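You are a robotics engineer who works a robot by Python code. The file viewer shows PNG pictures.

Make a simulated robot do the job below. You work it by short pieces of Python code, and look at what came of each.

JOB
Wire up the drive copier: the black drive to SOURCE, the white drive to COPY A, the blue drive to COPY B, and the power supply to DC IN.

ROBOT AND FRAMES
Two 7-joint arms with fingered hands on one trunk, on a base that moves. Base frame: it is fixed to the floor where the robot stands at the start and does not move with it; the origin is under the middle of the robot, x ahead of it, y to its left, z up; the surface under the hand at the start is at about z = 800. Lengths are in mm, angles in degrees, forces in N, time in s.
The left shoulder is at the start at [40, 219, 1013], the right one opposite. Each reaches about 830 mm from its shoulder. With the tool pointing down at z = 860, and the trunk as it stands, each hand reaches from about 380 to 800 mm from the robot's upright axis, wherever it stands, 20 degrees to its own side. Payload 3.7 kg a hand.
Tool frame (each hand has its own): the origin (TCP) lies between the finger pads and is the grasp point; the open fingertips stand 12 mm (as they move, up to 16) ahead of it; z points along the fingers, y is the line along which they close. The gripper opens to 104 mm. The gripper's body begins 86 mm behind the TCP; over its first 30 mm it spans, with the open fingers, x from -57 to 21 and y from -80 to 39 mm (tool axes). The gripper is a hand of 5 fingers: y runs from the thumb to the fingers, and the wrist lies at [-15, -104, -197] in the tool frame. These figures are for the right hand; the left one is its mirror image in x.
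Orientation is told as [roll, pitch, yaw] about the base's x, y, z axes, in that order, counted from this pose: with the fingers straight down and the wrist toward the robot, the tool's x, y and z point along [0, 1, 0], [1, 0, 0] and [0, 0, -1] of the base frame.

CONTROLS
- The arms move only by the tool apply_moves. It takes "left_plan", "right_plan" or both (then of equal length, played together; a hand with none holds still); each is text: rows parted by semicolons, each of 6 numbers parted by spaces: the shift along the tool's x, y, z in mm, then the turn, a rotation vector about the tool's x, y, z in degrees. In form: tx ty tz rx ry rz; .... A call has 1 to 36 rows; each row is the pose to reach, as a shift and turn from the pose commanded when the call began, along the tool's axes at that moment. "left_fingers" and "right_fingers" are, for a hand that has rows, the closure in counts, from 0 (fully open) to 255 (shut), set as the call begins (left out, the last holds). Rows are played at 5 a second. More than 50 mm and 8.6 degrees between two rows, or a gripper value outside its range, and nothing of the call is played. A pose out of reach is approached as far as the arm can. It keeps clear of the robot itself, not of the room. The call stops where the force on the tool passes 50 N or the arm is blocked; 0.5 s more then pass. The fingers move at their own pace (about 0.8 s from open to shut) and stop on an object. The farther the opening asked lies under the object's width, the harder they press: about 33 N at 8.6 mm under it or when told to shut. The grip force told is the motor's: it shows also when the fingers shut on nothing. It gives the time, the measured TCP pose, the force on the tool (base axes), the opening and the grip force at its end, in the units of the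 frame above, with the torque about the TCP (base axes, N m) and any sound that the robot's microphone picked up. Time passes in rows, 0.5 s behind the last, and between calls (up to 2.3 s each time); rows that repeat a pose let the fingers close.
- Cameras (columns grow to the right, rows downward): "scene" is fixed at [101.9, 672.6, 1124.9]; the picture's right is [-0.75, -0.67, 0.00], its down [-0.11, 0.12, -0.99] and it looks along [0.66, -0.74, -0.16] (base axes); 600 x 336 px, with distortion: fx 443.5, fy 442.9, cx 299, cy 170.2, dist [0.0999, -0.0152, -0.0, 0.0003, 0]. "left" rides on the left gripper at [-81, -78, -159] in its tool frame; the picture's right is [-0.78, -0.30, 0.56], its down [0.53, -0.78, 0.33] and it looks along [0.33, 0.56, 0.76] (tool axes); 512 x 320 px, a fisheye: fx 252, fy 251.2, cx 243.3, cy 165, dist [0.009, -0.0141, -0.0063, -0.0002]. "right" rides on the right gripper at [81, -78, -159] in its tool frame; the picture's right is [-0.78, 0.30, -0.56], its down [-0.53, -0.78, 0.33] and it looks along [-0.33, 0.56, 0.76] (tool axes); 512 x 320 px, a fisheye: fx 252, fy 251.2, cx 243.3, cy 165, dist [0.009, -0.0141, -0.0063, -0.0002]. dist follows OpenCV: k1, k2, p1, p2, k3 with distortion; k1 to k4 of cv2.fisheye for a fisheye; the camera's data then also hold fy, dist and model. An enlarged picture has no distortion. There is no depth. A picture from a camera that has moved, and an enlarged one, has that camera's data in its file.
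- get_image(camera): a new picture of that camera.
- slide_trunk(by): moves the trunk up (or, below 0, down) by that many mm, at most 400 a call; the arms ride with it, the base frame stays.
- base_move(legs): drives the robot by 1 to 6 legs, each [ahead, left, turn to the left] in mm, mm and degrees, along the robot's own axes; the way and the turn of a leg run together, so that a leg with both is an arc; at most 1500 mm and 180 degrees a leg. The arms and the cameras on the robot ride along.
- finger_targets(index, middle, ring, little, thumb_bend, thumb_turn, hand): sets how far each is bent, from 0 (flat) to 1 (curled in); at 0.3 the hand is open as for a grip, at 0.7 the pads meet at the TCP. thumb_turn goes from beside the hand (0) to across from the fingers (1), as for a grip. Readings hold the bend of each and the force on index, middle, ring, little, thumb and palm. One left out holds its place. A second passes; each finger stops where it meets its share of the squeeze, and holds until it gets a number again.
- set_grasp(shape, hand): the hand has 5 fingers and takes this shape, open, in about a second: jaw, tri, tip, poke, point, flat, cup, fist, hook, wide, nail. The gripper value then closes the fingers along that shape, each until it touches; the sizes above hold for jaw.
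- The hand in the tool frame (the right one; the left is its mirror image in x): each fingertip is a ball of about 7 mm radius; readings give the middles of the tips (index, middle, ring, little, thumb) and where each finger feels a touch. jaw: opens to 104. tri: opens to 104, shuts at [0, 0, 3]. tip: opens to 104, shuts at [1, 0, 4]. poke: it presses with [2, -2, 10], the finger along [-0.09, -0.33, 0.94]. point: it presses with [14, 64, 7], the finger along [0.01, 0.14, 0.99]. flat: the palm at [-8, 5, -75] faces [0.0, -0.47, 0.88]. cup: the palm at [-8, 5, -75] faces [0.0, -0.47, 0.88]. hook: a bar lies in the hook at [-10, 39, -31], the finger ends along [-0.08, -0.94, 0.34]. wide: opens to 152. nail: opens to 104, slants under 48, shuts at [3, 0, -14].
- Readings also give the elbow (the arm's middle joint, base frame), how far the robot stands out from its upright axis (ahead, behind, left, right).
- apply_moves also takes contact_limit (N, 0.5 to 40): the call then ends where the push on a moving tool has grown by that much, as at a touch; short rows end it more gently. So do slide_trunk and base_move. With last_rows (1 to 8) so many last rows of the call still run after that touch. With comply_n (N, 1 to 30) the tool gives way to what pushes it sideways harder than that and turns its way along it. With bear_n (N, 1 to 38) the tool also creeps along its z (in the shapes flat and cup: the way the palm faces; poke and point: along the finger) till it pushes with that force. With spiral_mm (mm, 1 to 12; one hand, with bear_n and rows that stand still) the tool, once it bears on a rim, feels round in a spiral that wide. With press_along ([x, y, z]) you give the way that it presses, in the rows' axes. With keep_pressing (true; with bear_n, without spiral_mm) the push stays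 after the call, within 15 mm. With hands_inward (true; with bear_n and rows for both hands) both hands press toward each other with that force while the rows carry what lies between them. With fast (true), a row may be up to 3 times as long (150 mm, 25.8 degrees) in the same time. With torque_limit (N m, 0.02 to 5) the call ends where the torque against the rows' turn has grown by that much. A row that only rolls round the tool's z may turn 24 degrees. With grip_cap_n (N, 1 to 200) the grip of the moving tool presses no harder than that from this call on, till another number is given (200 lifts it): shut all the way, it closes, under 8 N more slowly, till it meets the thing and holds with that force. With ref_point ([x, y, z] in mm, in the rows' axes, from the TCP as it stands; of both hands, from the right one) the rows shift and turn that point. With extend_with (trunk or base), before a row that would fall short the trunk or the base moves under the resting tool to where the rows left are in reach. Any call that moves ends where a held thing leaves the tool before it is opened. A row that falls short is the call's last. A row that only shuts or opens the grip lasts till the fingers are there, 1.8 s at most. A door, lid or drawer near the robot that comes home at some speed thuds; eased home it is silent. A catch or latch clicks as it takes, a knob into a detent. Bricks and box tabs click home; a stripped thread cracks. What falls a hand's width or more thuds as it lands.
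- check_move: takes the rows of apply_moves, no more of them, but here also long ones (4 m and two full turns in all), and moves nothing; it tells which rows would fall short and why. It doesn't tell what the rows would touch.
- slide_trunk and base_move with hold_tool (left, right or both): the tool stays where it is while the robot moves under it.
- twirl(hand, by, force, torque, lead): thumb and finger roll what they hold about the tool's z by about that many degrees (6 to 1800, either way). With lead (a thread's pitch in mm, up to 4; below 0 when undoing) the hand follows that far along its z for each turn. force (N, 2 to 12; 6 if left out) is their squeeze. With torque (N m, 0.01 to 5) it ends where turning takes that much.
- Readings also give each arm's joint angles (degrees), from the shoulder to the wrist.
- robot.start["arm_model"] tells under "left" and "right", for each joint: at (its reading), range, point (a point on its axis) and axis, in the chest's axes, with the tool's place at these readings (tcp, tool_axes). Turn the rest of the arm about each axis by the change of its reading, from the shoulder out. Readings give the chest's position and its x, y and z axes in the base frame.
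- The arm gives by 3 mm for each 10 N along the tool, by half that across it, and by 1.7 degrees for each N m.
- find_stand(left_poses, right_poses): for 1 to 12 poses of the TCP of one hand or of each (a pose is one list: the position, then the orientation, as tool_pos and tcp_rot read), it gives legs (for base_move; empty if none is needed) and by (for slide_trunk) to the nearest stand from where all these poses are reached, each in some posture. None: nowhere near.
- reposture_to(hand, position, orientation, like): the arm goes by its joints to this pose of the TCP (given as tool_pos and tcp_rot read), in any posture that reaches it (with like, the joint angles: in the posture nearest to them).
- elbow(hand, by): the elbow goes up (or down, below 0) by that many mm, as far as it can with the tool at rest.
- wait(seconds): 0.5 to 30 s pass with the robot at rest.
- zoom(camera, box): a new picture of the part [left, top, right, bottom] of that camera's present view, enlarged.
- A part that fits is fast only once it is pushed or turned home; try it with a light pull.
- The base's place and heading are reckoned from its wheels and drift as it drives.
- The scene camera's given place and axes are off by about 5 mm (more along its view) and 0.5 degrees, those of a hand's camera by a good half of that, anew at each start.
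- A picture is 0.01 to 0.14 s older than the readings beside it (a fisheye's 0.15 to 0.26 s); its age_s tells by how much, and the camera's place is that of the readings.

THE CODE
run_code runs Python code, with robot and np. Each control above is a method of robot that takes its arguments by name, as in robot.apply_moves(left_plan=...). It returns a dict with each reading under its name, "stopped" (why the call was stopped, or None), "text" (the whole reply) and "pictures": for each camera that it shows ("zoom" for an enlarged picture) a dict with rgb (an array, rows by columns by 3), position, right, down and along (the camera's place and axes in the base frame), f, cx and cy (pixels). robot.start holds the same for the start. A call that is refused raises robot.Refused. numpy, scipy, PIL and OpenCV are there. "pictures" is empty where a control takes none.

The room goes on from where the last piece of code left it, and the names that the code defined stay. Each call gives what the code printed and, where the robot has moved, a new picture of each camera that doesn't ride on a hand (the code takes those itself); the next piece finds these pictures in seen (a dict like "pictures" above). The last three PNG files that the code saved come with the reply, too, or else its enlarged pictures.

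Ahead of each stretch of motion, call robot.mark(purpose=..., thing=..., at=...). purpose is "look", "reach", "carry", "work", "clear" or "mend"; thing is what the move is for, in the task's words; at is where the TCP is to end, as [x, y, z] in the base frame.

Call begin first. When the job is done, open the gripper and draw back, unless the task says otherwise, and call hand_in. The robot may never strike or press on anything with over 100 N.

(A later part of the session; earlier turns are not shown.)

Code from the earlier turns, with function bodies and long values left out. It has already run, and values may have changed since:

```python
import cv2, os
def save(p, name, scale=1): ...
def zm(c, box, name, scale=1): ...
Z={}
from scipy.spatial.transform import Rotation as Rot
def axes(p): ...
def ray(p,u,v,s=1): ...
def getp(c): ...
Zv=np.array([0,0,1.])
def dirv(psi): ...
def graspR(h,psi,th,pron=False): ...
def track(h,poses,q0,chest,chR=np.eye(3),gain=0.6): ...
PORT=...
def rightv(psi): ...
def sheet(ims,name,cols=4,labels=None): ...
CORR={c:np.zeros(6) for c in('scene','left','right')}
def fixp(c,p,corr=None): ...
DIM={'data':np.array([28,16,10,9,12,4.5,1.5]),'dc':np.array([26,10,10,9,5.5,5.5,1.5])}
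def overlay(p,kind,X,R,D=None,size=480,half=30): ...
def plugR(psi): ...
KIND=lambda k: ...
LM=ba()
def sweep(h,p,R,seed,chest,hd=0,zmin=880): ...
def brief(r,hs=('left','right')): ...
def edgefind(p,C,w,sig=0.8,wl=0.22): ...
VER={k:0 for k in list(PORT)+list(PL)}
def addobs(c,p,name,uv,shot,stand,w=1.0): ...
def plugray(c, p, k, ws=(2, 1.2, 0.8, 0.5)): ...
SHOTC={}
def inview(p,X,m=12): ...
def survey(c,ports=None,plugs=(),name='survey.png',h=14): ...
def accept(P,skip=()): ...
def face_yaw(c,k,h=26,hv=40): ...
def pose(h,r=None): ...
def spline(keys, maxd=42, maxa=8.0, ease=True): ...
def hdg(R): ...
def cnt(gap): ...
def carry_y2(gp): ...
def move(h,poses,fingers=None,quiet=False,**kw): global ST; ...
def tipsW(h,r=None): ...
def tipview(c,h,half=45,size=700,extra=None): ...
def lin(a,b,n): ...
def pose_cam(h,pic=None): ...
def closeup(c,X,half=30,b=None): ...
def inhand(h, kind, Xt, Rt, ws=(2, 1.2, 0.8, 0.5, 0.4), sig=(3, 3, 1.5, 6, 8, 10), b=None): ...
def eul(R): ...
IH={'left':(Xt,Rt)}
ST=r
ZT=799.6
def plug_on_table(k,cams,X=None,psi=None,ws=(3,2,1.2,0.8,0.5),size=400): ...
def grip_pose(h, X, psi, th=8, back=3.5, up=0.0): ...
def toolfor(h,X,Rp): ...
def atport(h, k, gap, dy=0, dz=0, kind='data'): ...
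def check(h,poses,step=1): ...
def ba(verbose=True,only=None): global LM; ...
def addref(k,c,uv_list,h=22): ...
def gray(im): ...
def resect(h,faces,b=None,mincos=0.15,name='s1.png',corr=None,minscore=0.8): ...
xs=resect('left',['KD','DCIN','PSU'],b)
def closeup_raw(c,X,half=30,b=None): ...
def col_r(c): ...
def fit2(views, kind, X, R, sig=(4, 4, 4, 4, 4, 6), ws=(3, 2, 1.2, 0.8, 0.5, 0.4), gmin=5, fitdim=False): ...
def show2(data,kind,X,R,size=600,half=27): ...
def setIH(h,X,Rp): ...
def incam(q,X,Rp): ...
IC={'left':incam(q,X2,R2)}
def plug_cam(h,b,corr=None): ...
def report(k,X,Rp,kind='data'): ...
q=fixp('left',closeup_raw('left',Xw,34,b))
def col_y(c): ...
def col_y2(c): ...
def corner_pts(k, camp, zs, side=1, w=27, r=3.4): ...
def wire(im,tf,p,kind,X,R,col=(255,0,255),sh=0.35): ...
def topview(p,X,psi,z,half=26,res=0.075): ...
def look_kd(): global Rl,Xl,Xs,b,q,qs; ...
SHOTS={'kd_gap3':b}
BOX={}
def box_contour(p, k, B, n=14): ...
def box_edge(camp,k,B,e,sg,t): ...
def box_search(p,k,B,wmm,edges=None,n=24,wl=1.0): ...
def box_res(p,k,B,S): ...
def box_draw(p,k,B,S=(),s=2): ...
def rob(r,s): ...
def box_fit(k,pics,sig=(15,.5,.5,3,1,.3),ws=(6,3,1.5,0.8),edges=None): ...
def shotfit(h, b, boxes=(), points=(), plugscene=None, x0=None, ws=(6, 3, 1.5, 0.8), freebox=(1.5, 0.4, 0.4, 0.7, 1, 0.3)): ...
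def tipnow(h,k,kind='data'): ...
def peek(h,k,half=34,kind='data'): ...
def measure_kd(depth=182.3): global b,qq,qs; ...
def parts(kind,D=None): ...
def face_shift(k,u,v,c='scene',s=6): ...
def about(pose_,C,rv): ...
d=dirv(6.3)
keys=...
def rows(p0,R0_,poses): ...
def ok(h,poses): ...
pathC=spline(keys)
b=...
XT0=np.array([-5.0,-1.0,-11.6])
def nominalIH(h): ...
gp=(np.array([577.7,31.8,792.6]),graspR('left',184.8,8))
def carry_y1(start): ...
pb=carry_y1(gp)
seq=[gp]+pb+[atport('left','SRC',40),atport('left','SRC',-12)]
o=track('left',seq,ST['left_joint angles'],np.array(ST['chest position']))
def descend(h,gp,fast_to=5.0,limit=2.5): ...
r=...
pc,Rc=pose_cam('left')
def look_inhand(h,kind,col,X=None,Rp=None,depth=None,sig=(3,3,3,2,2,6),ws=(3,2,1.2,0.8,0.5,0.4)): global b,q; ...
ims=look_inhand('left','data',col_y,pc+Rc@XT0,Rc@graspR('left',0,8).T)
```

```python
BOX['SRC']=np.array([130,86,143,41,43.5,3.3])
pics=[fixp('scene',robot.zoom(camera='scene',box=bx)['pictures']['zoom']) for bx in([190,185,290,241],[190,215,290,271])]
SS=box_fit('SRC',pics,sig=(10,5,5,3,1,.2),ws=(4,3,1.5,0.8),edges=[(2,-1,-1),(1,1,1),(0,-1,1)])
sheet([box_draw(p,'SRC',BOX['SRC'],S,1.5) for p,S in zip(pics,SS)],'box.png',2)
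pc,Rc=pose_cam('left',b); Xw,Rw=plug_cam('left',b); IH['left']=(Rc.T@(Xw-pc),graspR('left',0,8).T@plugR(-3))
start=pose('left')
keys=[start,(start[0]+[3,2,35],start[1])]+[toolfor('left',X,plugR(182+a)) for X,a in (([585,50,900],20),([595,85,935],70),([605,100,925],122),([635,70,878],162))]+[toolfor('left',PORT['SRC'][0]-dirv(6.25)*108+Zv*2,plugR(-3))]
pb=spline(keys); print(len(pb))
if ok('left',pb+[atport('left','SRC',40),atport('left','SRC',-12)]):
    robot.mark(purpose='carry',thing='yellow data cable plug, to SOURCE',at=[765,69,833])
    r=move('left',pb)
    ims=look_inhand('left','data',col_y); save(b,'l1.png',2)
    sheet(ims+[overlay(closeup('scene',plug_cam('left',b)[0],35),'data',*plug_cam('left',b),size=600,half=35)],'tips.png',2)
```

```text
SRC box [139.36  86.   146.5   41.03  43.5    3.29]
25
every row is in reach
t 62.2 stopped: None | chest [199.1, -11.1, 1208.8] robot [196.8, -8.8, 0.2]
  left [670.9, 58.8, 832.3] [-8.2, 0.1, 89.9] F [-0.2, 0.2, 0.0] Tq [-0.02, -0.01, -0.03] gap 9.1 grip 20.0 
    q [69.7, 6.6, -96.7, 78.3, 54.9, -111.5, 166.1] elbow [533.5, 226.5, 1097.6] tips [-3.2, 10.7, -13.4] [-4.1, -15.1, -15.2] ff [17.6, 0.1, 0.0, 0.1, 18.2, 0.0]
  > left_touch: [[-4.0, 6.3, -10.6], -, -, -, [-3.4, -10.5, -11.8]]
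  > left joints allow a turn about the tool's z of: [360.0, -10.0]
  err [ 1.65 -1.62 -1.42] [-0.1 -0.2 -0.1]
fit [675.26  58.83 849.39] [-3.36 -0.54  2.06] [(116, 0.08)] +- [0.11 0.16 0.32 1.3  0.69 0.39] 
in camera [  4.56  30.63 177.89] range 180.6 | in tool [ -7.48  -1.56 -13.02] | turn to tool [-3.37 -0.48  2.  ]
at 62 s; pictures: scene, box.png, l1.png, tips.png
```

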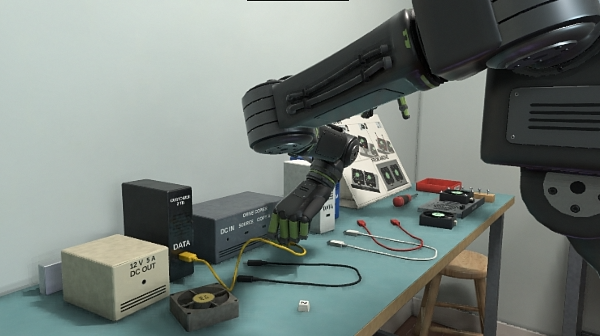

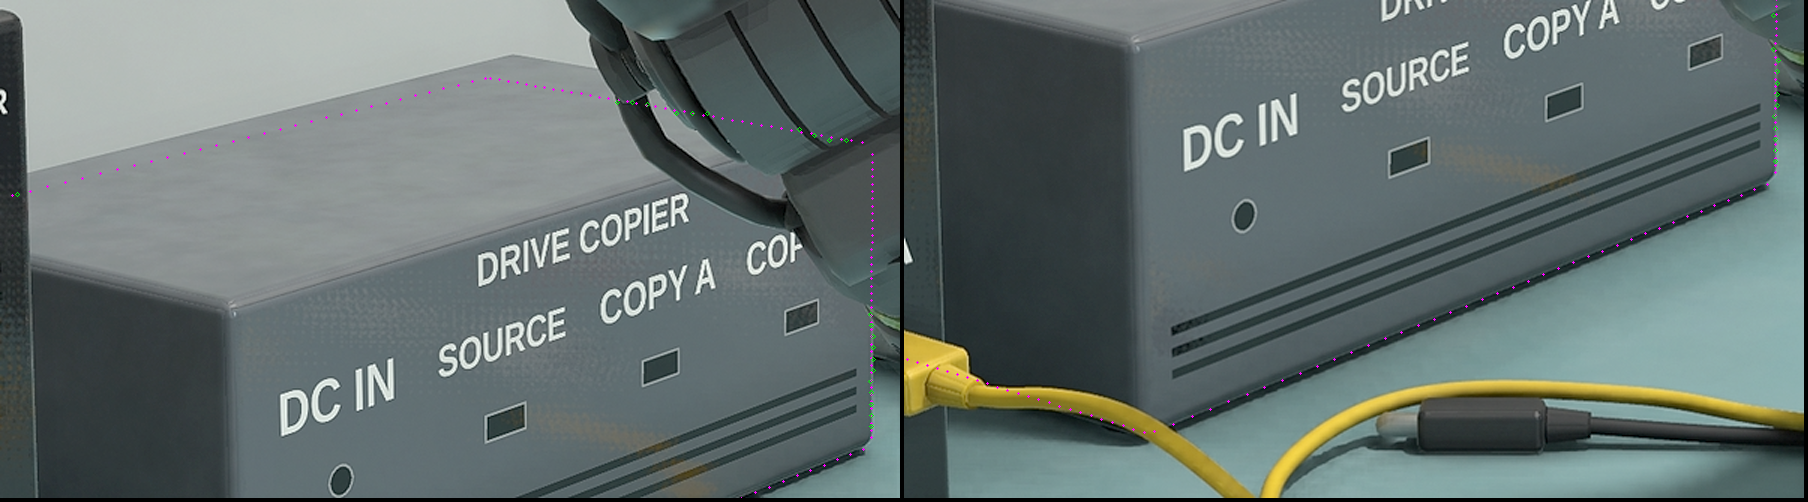

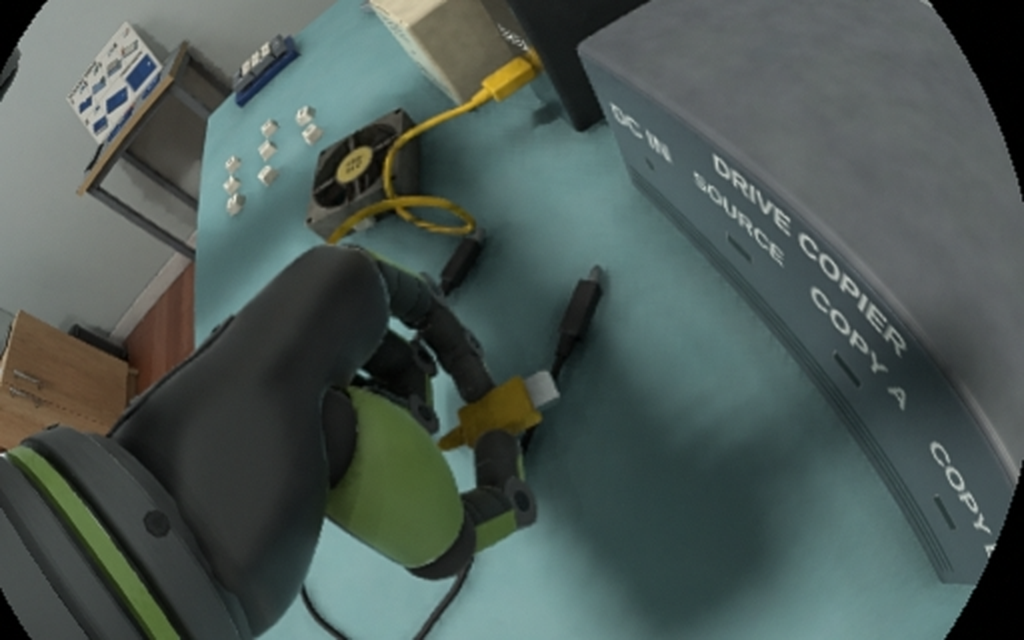

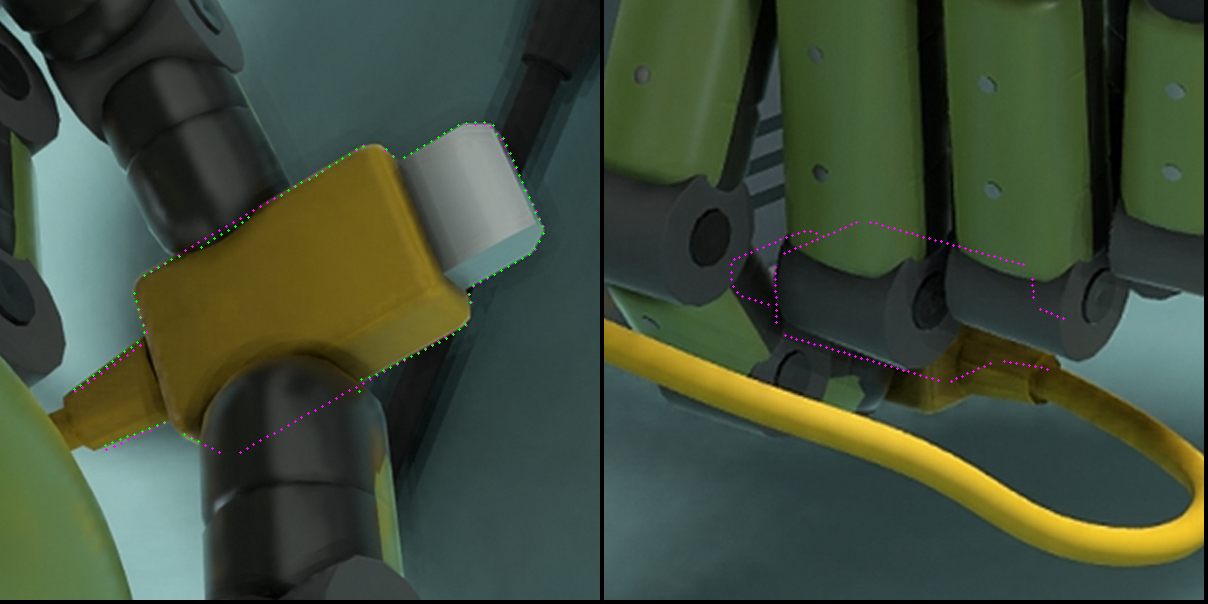

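```python
Pa=survey('left',ports=['DCIN','SRC','CPA','CPB'],name='s1.png',h=18); accept(Pa); ba(only=('SRC','DCIN','CPA','CPB','WD','BD','PSU'))
pts_=[]
for c,p,k,uv,shot,stand,w,good in Pa:
    if good: pts_.append((PORT[k][0],axes(p)@ray(p,*uv)[1],0.15))
def scene_place(X,Rp,col,kind='data',use=(0,2),guess=(0,0,0),ws=(3,2,1,0.7,0.5),mask=None):
    qs=closeup('scene',X,35); Xs,_,data=fit2([(qs,use,col,1,mask)],kind,X+guess,Rp,sig=(3,3,3,.1,.1,.1),ws=ws); return Xs,qs,data
Xw,Rw=plug_cam('left',b,CORR['left']+SHOTC[Pa[0][4]]); report('SRC',Xw,Rw)
Xs,qs,data=scene_place(Xw,Rw,col_y2,guess=(0,0,-1)); print('scene shift',axes(qs)@(Xs-Xw))
x,SS,dB=shotfit('left',b,[],pts_,(IC['left'][0],Xs),ws=(1,)); Xn,Rn=plug_cam('left',b,x); report('SRC',Xn,Rn)
qq=fixp('left',closeup_raw('left',Xn,34,b),x)
Xn,Rn,data=fit2([(qq,(0,1,2),col_y,1,None),(qs,(0,2),col_y2,1,None)],'data',Xn,Rn,sig=(2,2,2,3,2,3),ws=(1,0.7,0.5)); report('SRC',Xn,Rn)
sheet(show2(data,'data',Xn,Rn),'tips.png',2)
BOX['SRC']=np.array([130,88,145,46,43.5,3.3])
qb=fixp('left',b,x); pics=[qb,fixp('scene',Z['a'])]
SS=box_fit('SRC',pics,sig=(10,5,5,5,1,.2),ws=(4,3,1.5,0.8),edges=[(2,-1,-1),(2,-1,1),(0,1,1),(0,-1,1)])
sheet([box_draw(p,'SRC',BOX['SRC'],S,1.6) for p,S in zip(pics,SS)],'box.png',2)
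```

```text
left DCIN score 0.94 [-3.75  0.1 ] cos 0.28
left SRC score 0.91 [-2.08  0.27] cos 0.33
left CPA score 0.65 [-0.35  0.48] cos 0.36
left CPB score 0.87 [1.44 0.73] cos 0.36
scene [ 2.6   0.98 -0.82  0.06  0.1  -0.38] +- [2.29 1.01 1.8  0.06 0.15 0.07]
left [-1.77 -1.02  1.79  0.01 -0.    0.22] +- [0.57 0.62 0.78 0.09 0.1  0.13]
right [-0.4   1.73  0.28  0.16  0.17 -0.16] +- [1.3  1.1  0.98 0.14 0.11 0.13]
stands [-2.55 -0.54  0.04 -0.   -0.01  0.18] port z, plug z [844.79 804.58] [0.45 0.39]
 shot left003 [ 0.09 -0.21  0.01 -0.03 -0.    0.05]
 shot left005 [-1.38 -0.35 -3.04  0.17  0.05  0.12]
 shot left006 [ 1.52  0.31  2.36 -0.07  0.02 -0.  ]
BD.0 [ 797.7  -258.94  844.8 ] +- [1.1  0.85 0.46] res [0.02 0.06 0.06]
CPA.0 [786.28  13.45 844.78] +- [0.64 0.59 0.46] res [0.04 0.01 0.01 0.02 0.03]
CPB.0 [792.52 -43.33 844.81] +- [0.71 0.62 0.46] res [0.02 0.04 0.02 0.03 0.02 0.07]
DCIN.0 [774.02 125.03 844.78] +- [0.6  0.6  0.46] res [0.09 0.04 0.05 0.06 0.18 0.07]
PSU.0 [707.42 341.04 844.79] +- [0.87 0.78 0.46] res [0.01 0.01]
SRC.0 [780.03  70.2  844.79] +- [0.61 0.59 0.46] res [0.02 0.01 0.02 0.02 0.01]
WD.0 [ 741.16 -158.35  844.76] +- [0.84 0.65 0.44] res [0.06 0.03 0.06 0.04 0.05 0.05]
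tip to SRC: gap 81.8  left -1.3  up -0.1 | roll pitch yaw [-3.44 -0.49 -4.3 ]
fit [677.38  59.63 844.88] [-3.45 -0.49  1.95] [(11, 0.07)] +- [1.83 2.12 1.1  0.1  0.1  0.1 ] 
scene shift [-1.17 -0.46  0.39]
shot [ 1.69 -1.    2.32 -0.32 -0.06  0.31] +- [0.71 0.79 0.33 0.18 0.22 0.18] box [] [] points [0.6, 0.6, 0.3] scene [2.2]
tip to SRC: gap 81.7  left -1.0  up 0.2 | roll pitch yaw [-3.68 -0.17 -4.4 ]
fit [676.41  59.35 845.67] [-5.87 -1.2   1.16] [(116, 0.09), (12, 0.16)] +- [0.05 0.08 0.13 1.12 0.61 0.37] 
tip to SRC: gap 81.6  left -1.5  up 1.4 | roll pitch yaw [-5.87 -1.2  -5.09]
SRC box [130.    88.77 146.3   48.95  43.5    3.33]
at 62 s; pictures: s1.png, tips.png, box.png
```

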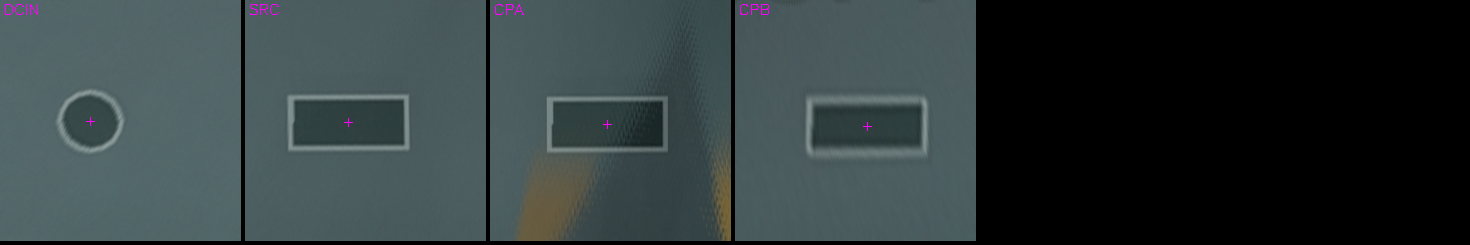

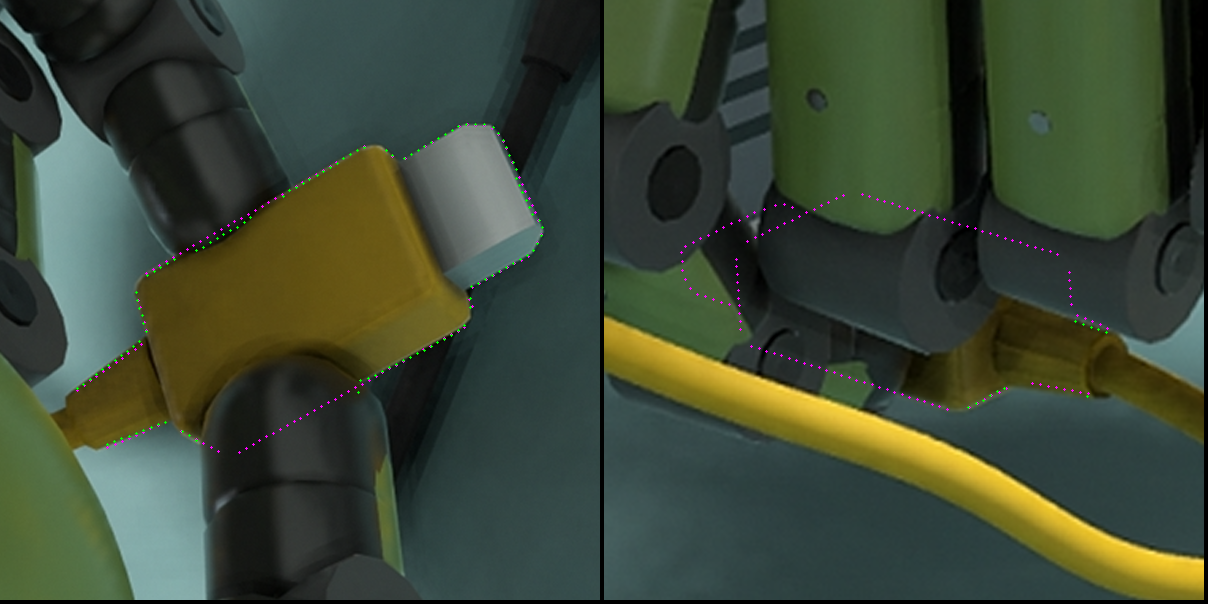

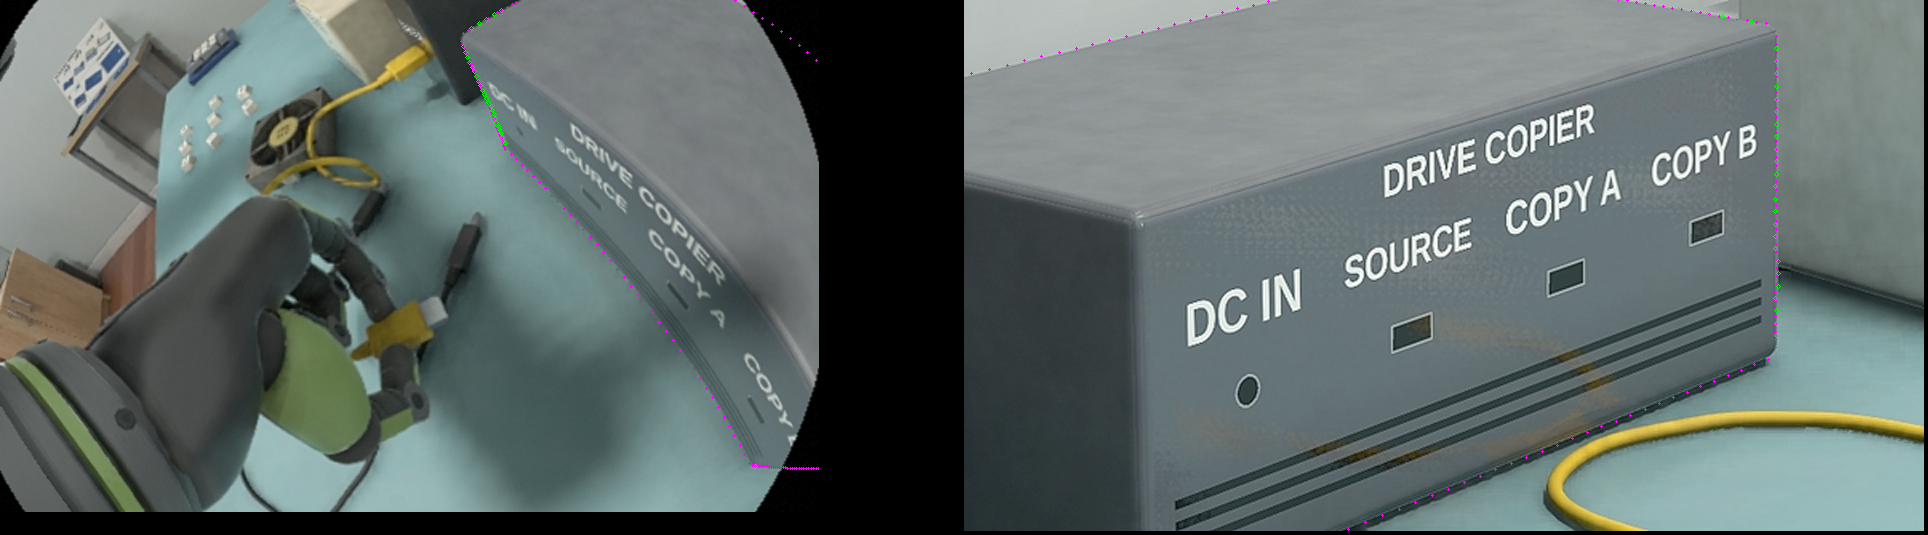

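```python
def Reul(a): return Rot.from_euler('xyz',a,degrees=True).as_matrix()
Xn=np.array([676.5,59.5,845.3]); Rn=Reul([-4.5,-0.7,1.5]); setIH('left',Xn,Rn); IC['left']=incam(qq,Xn,Rn); print(np.linalg.norm(IC['left'][0]))
path=lin(pose('left'),atport('left','SRC',4),[0.12,0.35,0.6,0.8,0.93,1])
if ok('left',path+[about(atport('left','SRC',-14),PORT['SRC'][0],[0,0,5])]):
    r=move('left',path)
    b=getp('left'); SHOTS['src4']=b; save(b,'l1.png',2)
    Xw,Rw=plug_cam('left',b); report('SRC',Xw,Rw)
    sheet([box_draw(fixp('left',b),'SRC',BOX['SRC'],s=2)],'l1.png',1)
    sheet([overlay(closeup(c,Xw,35),'data',Xw,Rw,size=600,half=35) for c in('left','scene')],'tips.png',2)
```

```text
in hand [ -7.4    0.69 -12.07]
180.17180493044097
every row is in reach
t 63.7 stopped: None | chest [199.4, -11.6, 1208.8] robot [196.8, -8.8, 0.2]
  left [748.5, 68.9, 831.2] [-7.3, -4.3, 94.6] F [0.2, -0.1, -0.9] Tq [-0.03, 0.02, 0.02] gap 9.1 grip 19.7 
    q [71.2, -5.0, -96.8, 45.9, 52.8, -105.8, 150.4] elbow [531.7, 161.3, 1106.0] tips [-3.2, 10.7, -13.4] [-4.1, -15.1, -15.2] ff [17.6, 0.1, 0.0, 0.0, 18.2, 0.0]
  > left_touch: [[-4.0, 7.6, -11.7], -, -, -, [-3.8, -10.2, -11.9]]
  > left joints allow a turn about the tool's z of: [150.0, -20.0]
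  err [ 0.76  1.77 -0.66] [-0.08  0.07 -0.04]
tip to SRC: gap 4.3  left -1.7  up 1.5 | roll pitch yaw [ 0.08 -0.07 -0.08]
at 64 s; pictures: scene, l1.png, tips.png
```

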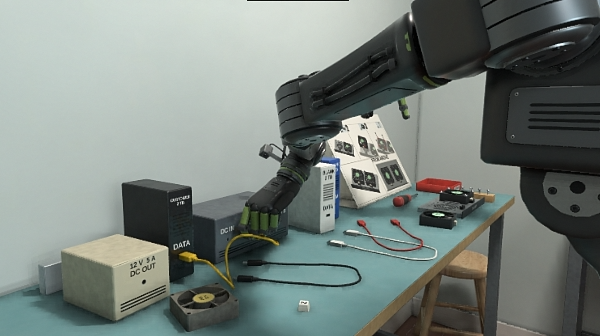

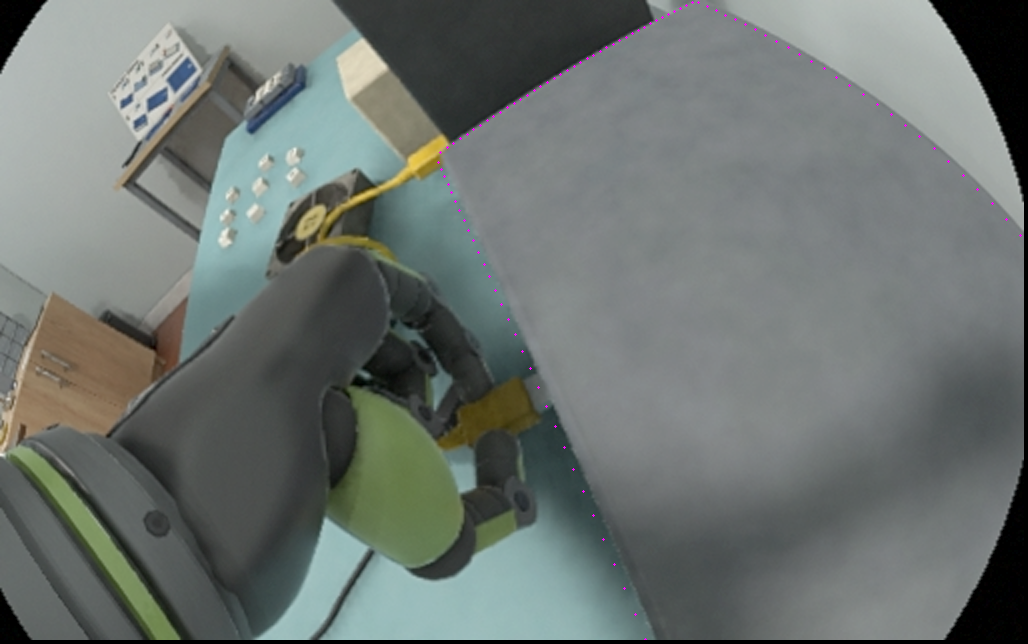

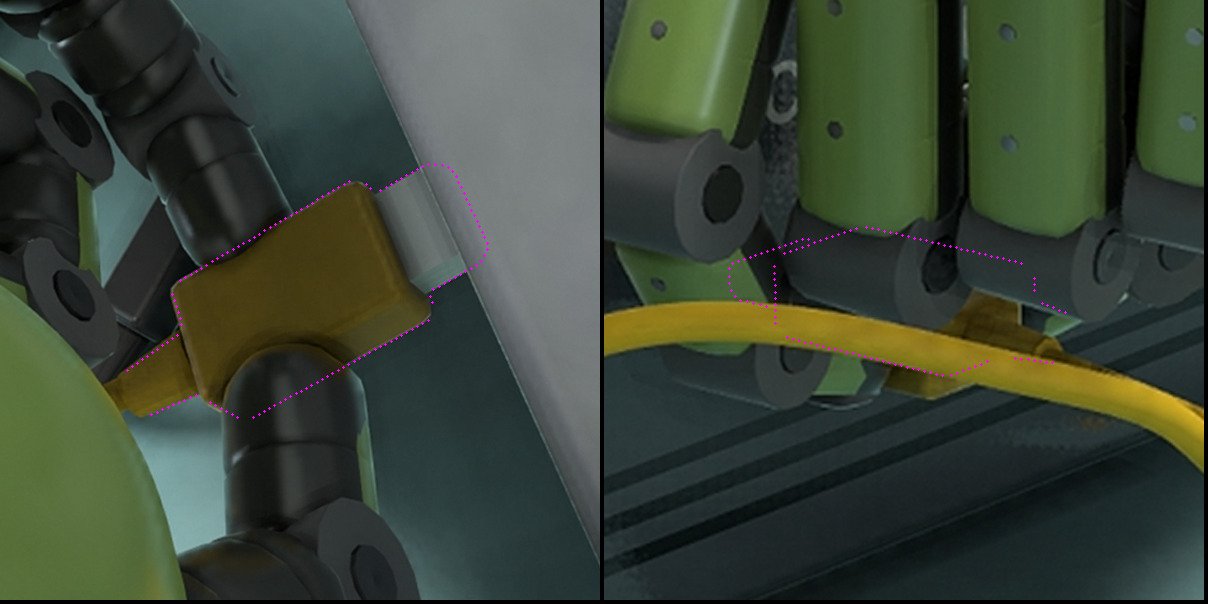

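```python
EC=[(1,-1,1),(0,1,1),(1,1,1)]
x,SS,dB=shotfit('left',b,[('SRC',EC),('KD',[(2,-1,-1),(2,1,-1)])],ws=(4,2.5,1.5,0.8),freebox=(1.5,.4,.4,.5,1,.2)); Xw,Rw=plug_cam('left',b,x); report('SRC',Xw,Rw)
Xg=plug_cam('left',b)[0]+np.array([0.75,0.67,0])*2.3-Zv*2.5
Xs,qs,data=scene_place(Xg,Rw,col_y2,use=(0,),ws=(1,0.7,0.5)); print('scene shift',axes(qs)@(Xs-Xw))
x,SS,dB=shotfit('left',b,[('SRC',EC),('KD',[(2,-1,-1),(2,1,-1)])],(),(IC['left'][0],Xs),x0=x,ws=(1.5,0.8),freebox=(1.5,.4,.4,.5,1,.2)); Xn,Rn=plug_cam('left',b,x); report('SRC',Xn,Rn)
qq=fixp('left',closeup_raw('left',Xn,34,b),x)
Xl,Rl,d2=fit2([(qq,(0,2),col_y,1,None)],'data',Xn,Rn,sig=(2,2,.2,.5,.5,3),ws=(1,0.7,0.5)); report('SRC',Xl,Rl)
sheet(show2(d2,'data',Xl,Rl)+show2(data,'data',Xs,Rw),'tips.png',2)
sheet([box_draw(fixp('left',b,x),'SRC',BOX['SRC']+dB[:6],SS[0]+SS[1],s=2)],'l1.png',1)
```

```text
shot [-0.77  1.55  0.22 -0.12 -0.11 -0.19] +- [0.66 1.07 1.66 0.21 0.2  0.11] box [-0.03 -0.03 -0.    0.02  0.   -0.01 -0.41  0.   -0.05  0.   -0.    0.01] [(55, 0.06), (16, 0.06)] points [] scene []
tip to SRC: gap 6.2  left -2.7  up 1.0 | roll pitch yaw [ 0.08 -0.08  0.17]
fit [754.89  66.94 843.77] [ 0.08 -0.08  6.42] [(10, 0.03)] +- [1.83 2.17 0.92 0.1  0.1  0.1 ] 
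scene shift [-4.13  1.93  0.52]
shot [-2.4  -1.88  4.2  -0.36  0.15 -0.22] +- [0.64 0.99 0.46 0.26 0.22 0.13] box [-2.13  0.46  0.    0.84 -0.   -0.04 -0.18  0.   -0.08 -0.    0.    0.02] [(52, 0.15), (16, 0.18)] points [] scene [3.3]
tip to SRC: gap 6.3  left 1.9  up -0.2 | roll pitch yaw [-0.25 -0.21  0.19]
fit [750.58  68.92 844.39] [-0.26  0.09  6.52] [(76, 0.16)] +- [0.1  0.11 0.18 0.49 0.46 0.34] 
tip to SRC: gap 6.8  left 2.0  up -0.4 | roll pitch yaw [-0.26  0.09  0.27]
at 64 s; pictures: tips.png, l1.png
```

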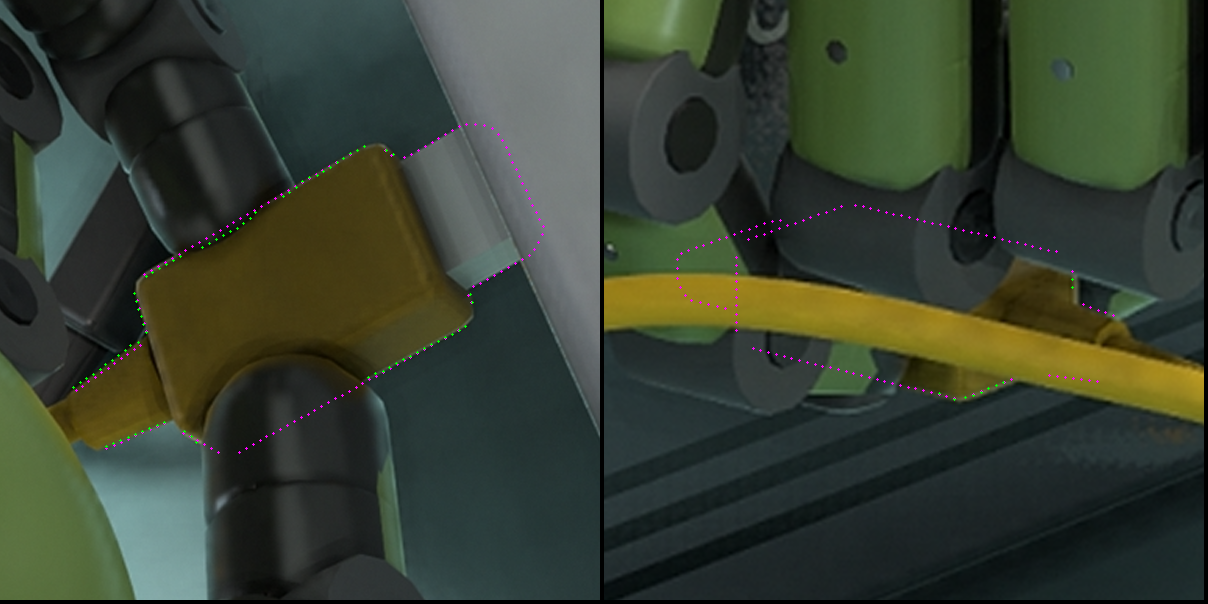

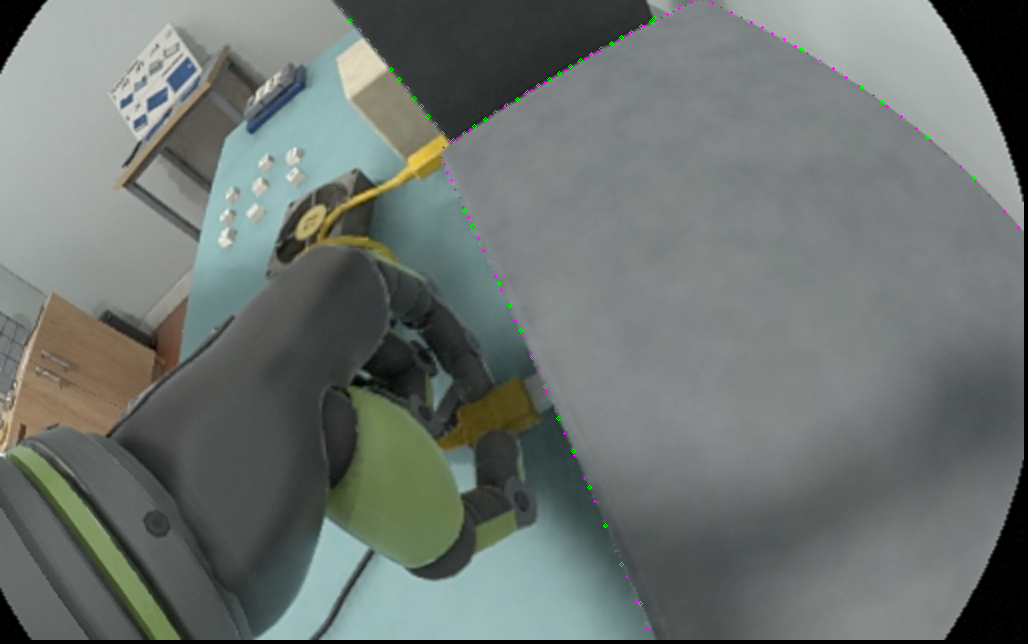

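```python
O0=PORT['KD'][0].copy(); PORT['KD'][0]=LM['KD.0'].copy()
sh=[face_shift('KD',u,v) for u,v in((-10,19),(10,19),(0,96),(13,104))]; print(sh)
v=PORT['KD'][0]-fixp('scene',Z['a'])['position']; t=(v@rightv(6.3))/(v@dirv(6.3)); dep=-np.mean([s[0] for s in sh[:2]])/t; print('depth shift',dep)
PORT['KD'][0]=LM['KD.0']+dirv(6.3)*dep
Xk_=PORT['KD'][0]-dirv(6.3)*13.55; qk=closeup('scene',Xk_,30)
X_,R_,dk_=fit2([(qk,(0,2),col_y2,1,None)],'data',Xk_,plugR(6.3),sig=(3,3,3,.1,.1,.1),ws=(2,1,.7,.5)); print('seated plug: scene fit minus expected (right, down)',(axes(qk)@(X_-Xk_))[:2])
ql=fixp('left',closeup_raw('left',Xk_,30,b),x)
sheet([overlay(qk,'data',Xk_,plugR(6.3),size=700,half=26),overlay(ql,'data',Xk_,plugR(6.3),size=700,half=26)],'tips.png',2)
```

```text
[(np.float64(-1.95), np.float64(1.2), 0.99), (np.float64(-2.1), np.float64(1.35), 0.98), (np.float64(-1.8), np.float64(0.9), 0.98), (np.float64(-1.95), np.float64(0.9), 0.97)]
depth shift 2.4439910163103655
fit [740.24 241.31 848.62] [-0.1   0.06  6.34] [(97, 0.1)] +- [1.22 1.01 0.57 0.1  0.09 0.1 ] 
seated plug: scene fit minus expected (right, down) [ 2.6  -2.25]
at 64 s; pictures: tips.png
```

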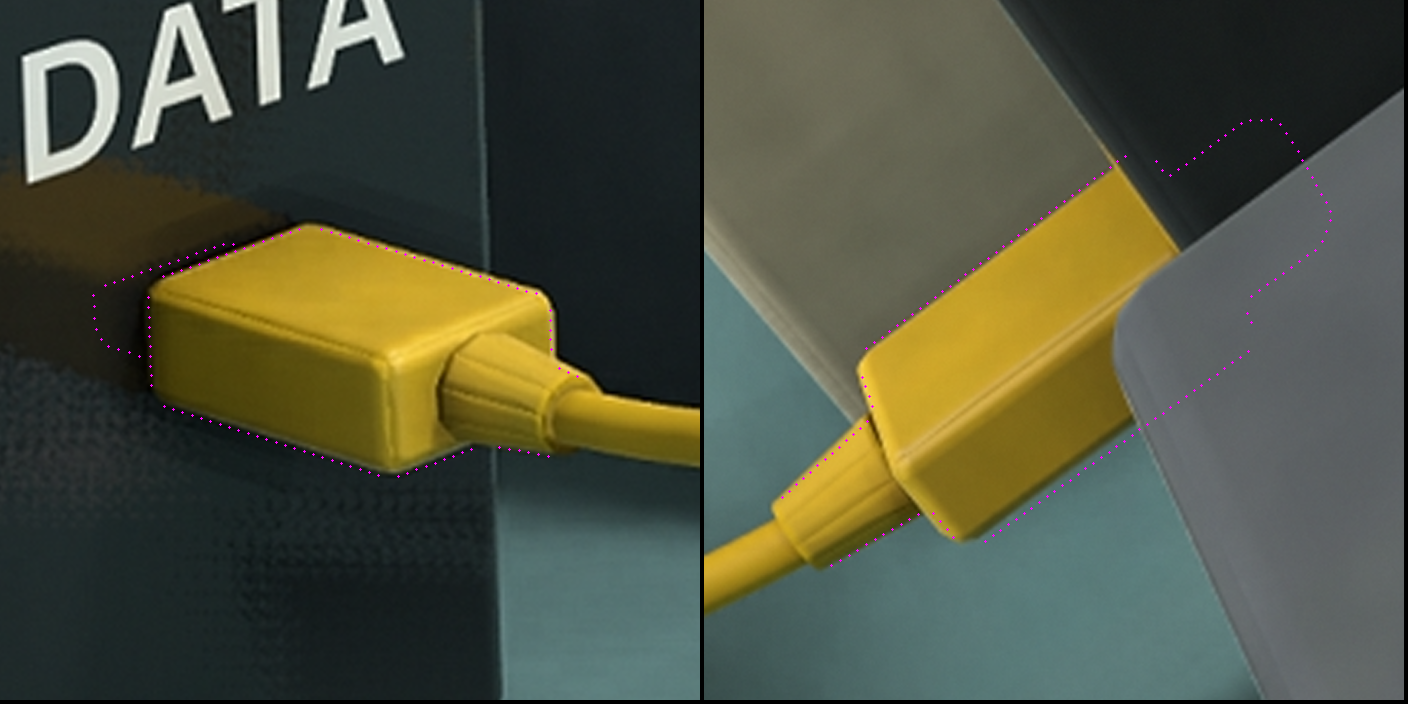

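```python
print(SHOTS.keys())
bl=[v for k_,v in SHOTS.items() if k_.startswith('left')][-1]
xl=CORR['left']+np.array([1.69,-1.,2.32,-0.32,-0.06,0.31])
qk=closeup('scene',np.array([718,103,804.6]),30)
Xk2,Rk2,dk_=fit2([(qk,(0,1,2),None,1,None)],'dc',np.array([718,104,804.6]),plugR(38),sig=(6,6,.02,.2,.2,10),ws=(4,3,2,1,.7,.5))
ims=show2(dk_,'dc',Xk2,Rk2,size=500)
xb,_,_=shotfit('left',b,[('SRC',EC),('KD',[(2,-1,-1),(2,1,-1)])],ws=(4,2.5,1.5,0.8),freebox=(1.5,.4,.4,.5,1,.2))
rawk=closeup_raw('left',Xk2,34,b)
for p_ in(fixp('left',bl,xl),fixp('left',rawk,xb),fixp('left',rawk,x)):
    im,(cx,cy)=topview(p_,Xk2,hdg(Rk2),ZT+10,half=30,res=0.1)
    cv2.rectangle(im,(int(cx-50),int(cy-134)),(int(cx+50),int(cy+134)),(255,0,255),1); ims.append(im)
sheet(ims,'tips.png',4)
```

```text
dict_keys(['kd_gap3', 'kd1', 'kd2', 'kd3', 'left4', 'left5', 'src4'])
fit [717.01 105.84 804.6 ] [ 0.    0.   41.77] [(128, 0.2)] +- [0.06 0.09 0.02 0.2  0.19 0.59] 
shot [-0.39  1.87  0.08 -0.13 -0.27 -0.33] +- [0.67 1.09 1.68 0.22 0.21 0.12] box [-0.33 -0.02  0.    0.03 -0.   -0.01 -0.29 -0.   -0.05 -0.    0.    0.01] [(55, 0.07), (16, 0.08)] points [] scene []
at 64 s; pictures: none, as the robot has not moved
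```

View /workdir/runs/start0/tips.png

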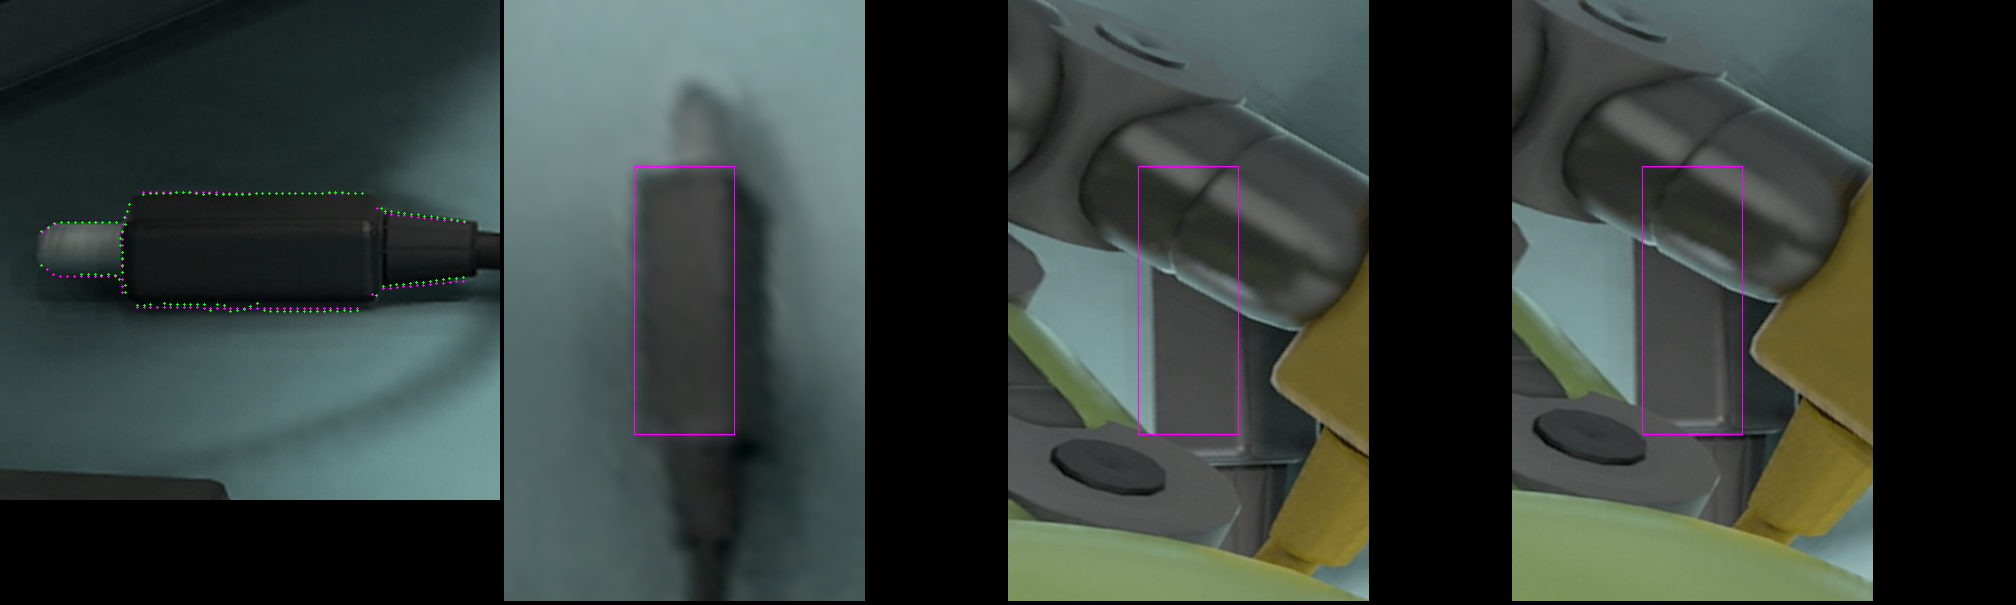

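```python
def plug_at(k,gap,left,up,rpy=(0,0,0),kind='data'):
    O,ps=PORT[k]; Rp=plugR(ps)@Reul(rpy); D=DIM[kind]; return O-dirv(ps)*gap-rightv(ps)*left+Zv*up-Rp[:,0]*(D[0]/2+D[3]),Rp
setIH('left',*plug_at('SRC',5,1.0,-0.3,(0,0,0.2)))
robot.mark(purpose='work',thing='yellow data cable plug into SOURCE',at=[763,69,832])
path=[atport('left','SRC',g) for g in (3.8,2.5,1.2,0,-1,-2,-3,-4,-5,-6,-7)]
r=move('left',path,contact_limit=4); tipnow('left','SRC')
def measure(h,k,boxes,col,colS=None,kind='data',guess=(0,0,0),useS=(0,2),freebox=(1.5,.4,.4,.5,1,.2)):
    global b,qq,qs,xs
    b=getp(h); SHOTS[f'{k}{len(SHOTS)}']=b
    xs,SS,dB=shotfit(h,b,boxes,ws=(5,2.5,1.5,0.8),freebox=freebox); Xn,Rn=plug_cam(h,b,xs)
    qq=fixp(h,closeup_raw(h,Xn,34,b),xs)
    Xl,Rl,data=fit2([(qq,(0,2),col,1,None)],kind,Xn,Rn,sig=(2,2,0.2,1,1,5),ws=(2.5,1.5,1,0.7,0.5)); print('hand camera: ',end=''); report(k,Xl,Rl,kind)
    c,Rc=incam(qq,Xl,Rl); print('moved in the fingers (plug axes)',Rc.T@(c-IC[h][0]),eul(IC[h][1].T@Rc)); ims=show2(data,kind,Xl,Rl)
    if colS is not None:
        Xs,qs,data=scene_place(Xl,Rl,colS,kind,use=useS,guess=guess); scene_line(k,Xs,kind); ims+=show2(data,kind,Xs,Rl)
    else: ims.append(overlay(closeup('scene',Xl,35),kind,Xl,Rl,size=600,half=27))
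    sheet(ims,f'm{len(SHOTS)}.png',2); return Xl,Rl
def scene_line(k,Xs,kind='data'):
    O,ps=PORT[k]; D=DIM[kind]; v=Xs-fixp('scene',Z['a'])['position']; Rb=plugR(ps); t=Rb.T@(Xs-O); v=Rb.T@v; u=t-v*t[1]/v[1]
    print('scene: if the body is centred sideways, gap %.1f, body up %.1f (gap grows %.2f per mm left)'%(-u[0]-D[0]/2-D[3],u[2],-v[0]/v[1]))
BS=[('SRC',EC),('KD',[(2,-1,-1),(2,1,-1)])]
Xl,Rl=measure('left','SRC',BS,col_y,col_y2,guess=(1.5,1.5,-1.5),useS=(0,))
```

```text
in hand [ -5.53  -0.1  -12.74]
t 65.7 stopped: stopped in row 7 (left hand): the force on the tool changed by as much as was asked; the commanded pose now lies on the row's line, as far along as the tool got | chest [199.6, -11.3, 1208.8] robot [196.8, -8.8, 0.2]
  left [753.5, 68.7, 832.5] [-7.4, -4.3, 94.6] F [0.3, 2.6, -0.2] Tq [-0.02, -0.02, 0.01] gap 9.5 grip 20.5 
    q [71.2, -6.3, -96.7, 43.0, 52.4, -104.9, 148.9] elbow [533.4, 150.7, 1107.2] tips [-3.2, 10.7, -13.4] [-4.1, -15.1, -15.2] ff [18.0, 0.1, 0.0, 0.1, 17.6, 0.0]
  > left_touch: [[-4.6, 6.9, -10.9], -, -, -, [-4.7, -9.6, -12.3]]
  > left joints allow a turn about the tool's z of: [150.0, -20.0]
  > stopped in row 7 (left hand): the force on the tool changed by as much as was asked; the commanded pose now lies on the row's line, as far along as the tool got
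  err [-7.03 -0.6   1.  ] [ 0.01 -0.1   0.19]
tip to SRC: gap 0.1  left 0.3  up 1.0 | roll pitch yaw [-0.   -0.1   0.19]
shot [ 1.12 -0.06 -1.22 -0.13 -0.27 -0.33] +- [0.71 1.02 1.68 0.2  0.21 0.11] box [-0.63 -0.05 -0.   -0.02  0.   -0.01 -0.55  0.   -0.08 -0.    0.    0.02] [(58, 0.09), (18, 0.07)] points [] scene []
fit [758.89  64.77 845.12] [-0.   -0.02  7.63] [(65, 0.11)] +- [0.13 0.12 0.19 0.98 0.86 0.56] 
hand camera: tip to SRC: gap -1.0  left -2.6  up 0.3 | roll pitch yaw [-0.   -0.02  1.38]
moved in the fingers (plug axes) [-0.88  0.14 -0.12] [-0.22  0.26  0.93]
fit [757.08  62.43 844.26] [ 0.   -0.01  7.64] [(22, 0.09)] +- [1.81 2.21 0.92 0.1  0.1  0.1 ] 
scene: if the body is centred sideways, gap 5.5, body up 1.6 (gap grows 0.87 per mm left)
at 66 s; pictures: scene, m8.png
```

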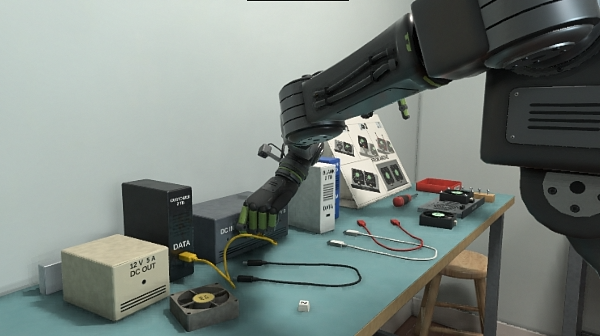

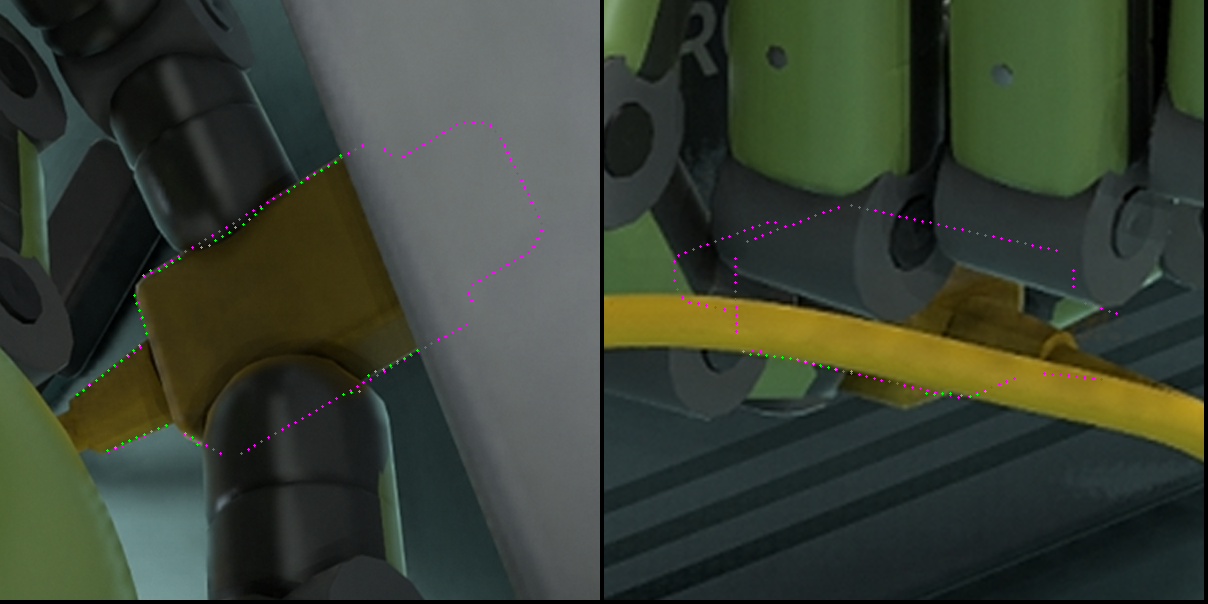

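```python
def push(h,k,dist,yaw,left=0,up=0,limit=13,step=1.1,y0=2,y1=8,pitch=0):
    p,R=pose(h); O,ps=PORT[k]; d=dirv(ps); path=[]
    for s in np.arange(step,dist+1e-6,step):
        a=np.clip((s-y0)/(y1-y0),0,1); t=min(1,s/1.5)
        pp,RR=about((p,R),O,Zv*yaw*a-rightv(ps)*pitch*a); path.append((pp+d*s-rightv(ps)*left*t+Zv*up*t,RR))
    return move(h,path+[path[-1]],contact_limit=limit)
r=push('left','SRC',16.5,3.5,left=1.0,up=0.3)
print('copier shift',face_shift('DCIN',-11,19))
Xl,Rl=measure('left','SRC',BS,col_y)
```

```text
t 69.1 stopped: stopped in row 14 (left hand): the force on the tool changed by as much as was asked; the commanded pose now lies on the row's line, as far along as the tool got | chest [197.5, -10.8, 1209.1] robot [196.9, -8.8, 0.2]
  left [761.6, 68.8, 832.8] [-7.0, -4.4, 98.1] F [-7.4, 3.0, 0.4] Tq [-0.01, -0.09, -0.03] gap 9.8 grip 20.0 
    q [70.9, -11.5, -95.9, 30.8, 52.2, -103.0, 145.5] elbow [526.0, 127.8, 1105.6] tips [-3.6, 12.6, -12.7] [-2.2, -14.0, -15.5] ff [20.2, 0.1, 0.0, 0.1, 17.1, 0.0]
  > left_touch: [[-2.6, 8.1, -10.6], -, -, -, [-3.3, -8.5, -13.3]]
  > left joints allow a turn about the tool's z of: [150.0, 0.0]
  > heard: snap
  > stopped in row 14 (left hand): the force on the tool changed by as much as was asked; the commanded pose now lies on the row's line, as far along as the tool got
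  err [-8.33 -1.07  0.  ] [0.04 0.41 0.03]
copier shift (np.float64(0.15), np.float64(-0.15), 0.97)
shot [ 0.78  0.27 -1.56 -0.04 -0.1  -0.33] +- [0.72 0.96 1.5  0.2  0.22 0.11] box [ 0.17 -0.11 -0.   -0.03  0.   -0.01 -1.98  0.   -0.14 -0.   -0.    0.03] [(58, 0.1), (19, 0.09)] points [] scene []
fit [766.52  64.82 845.73] [0.34 0.16 7.32] [(39, 0.03)] +- [0.13 0.17 0.2  0.98 0.94 0.59] 
hand camera: tip to SRC: gap -8.6  left -3.5  up 0.9 | roll pitch yaw [0.34 0.16 1.07]
moved in the fingers (plug axes) [-2.39  0.18 -0.02] [-0.02  0.37 -2.63]
at 69 s; pictures: scene, m9.png
```

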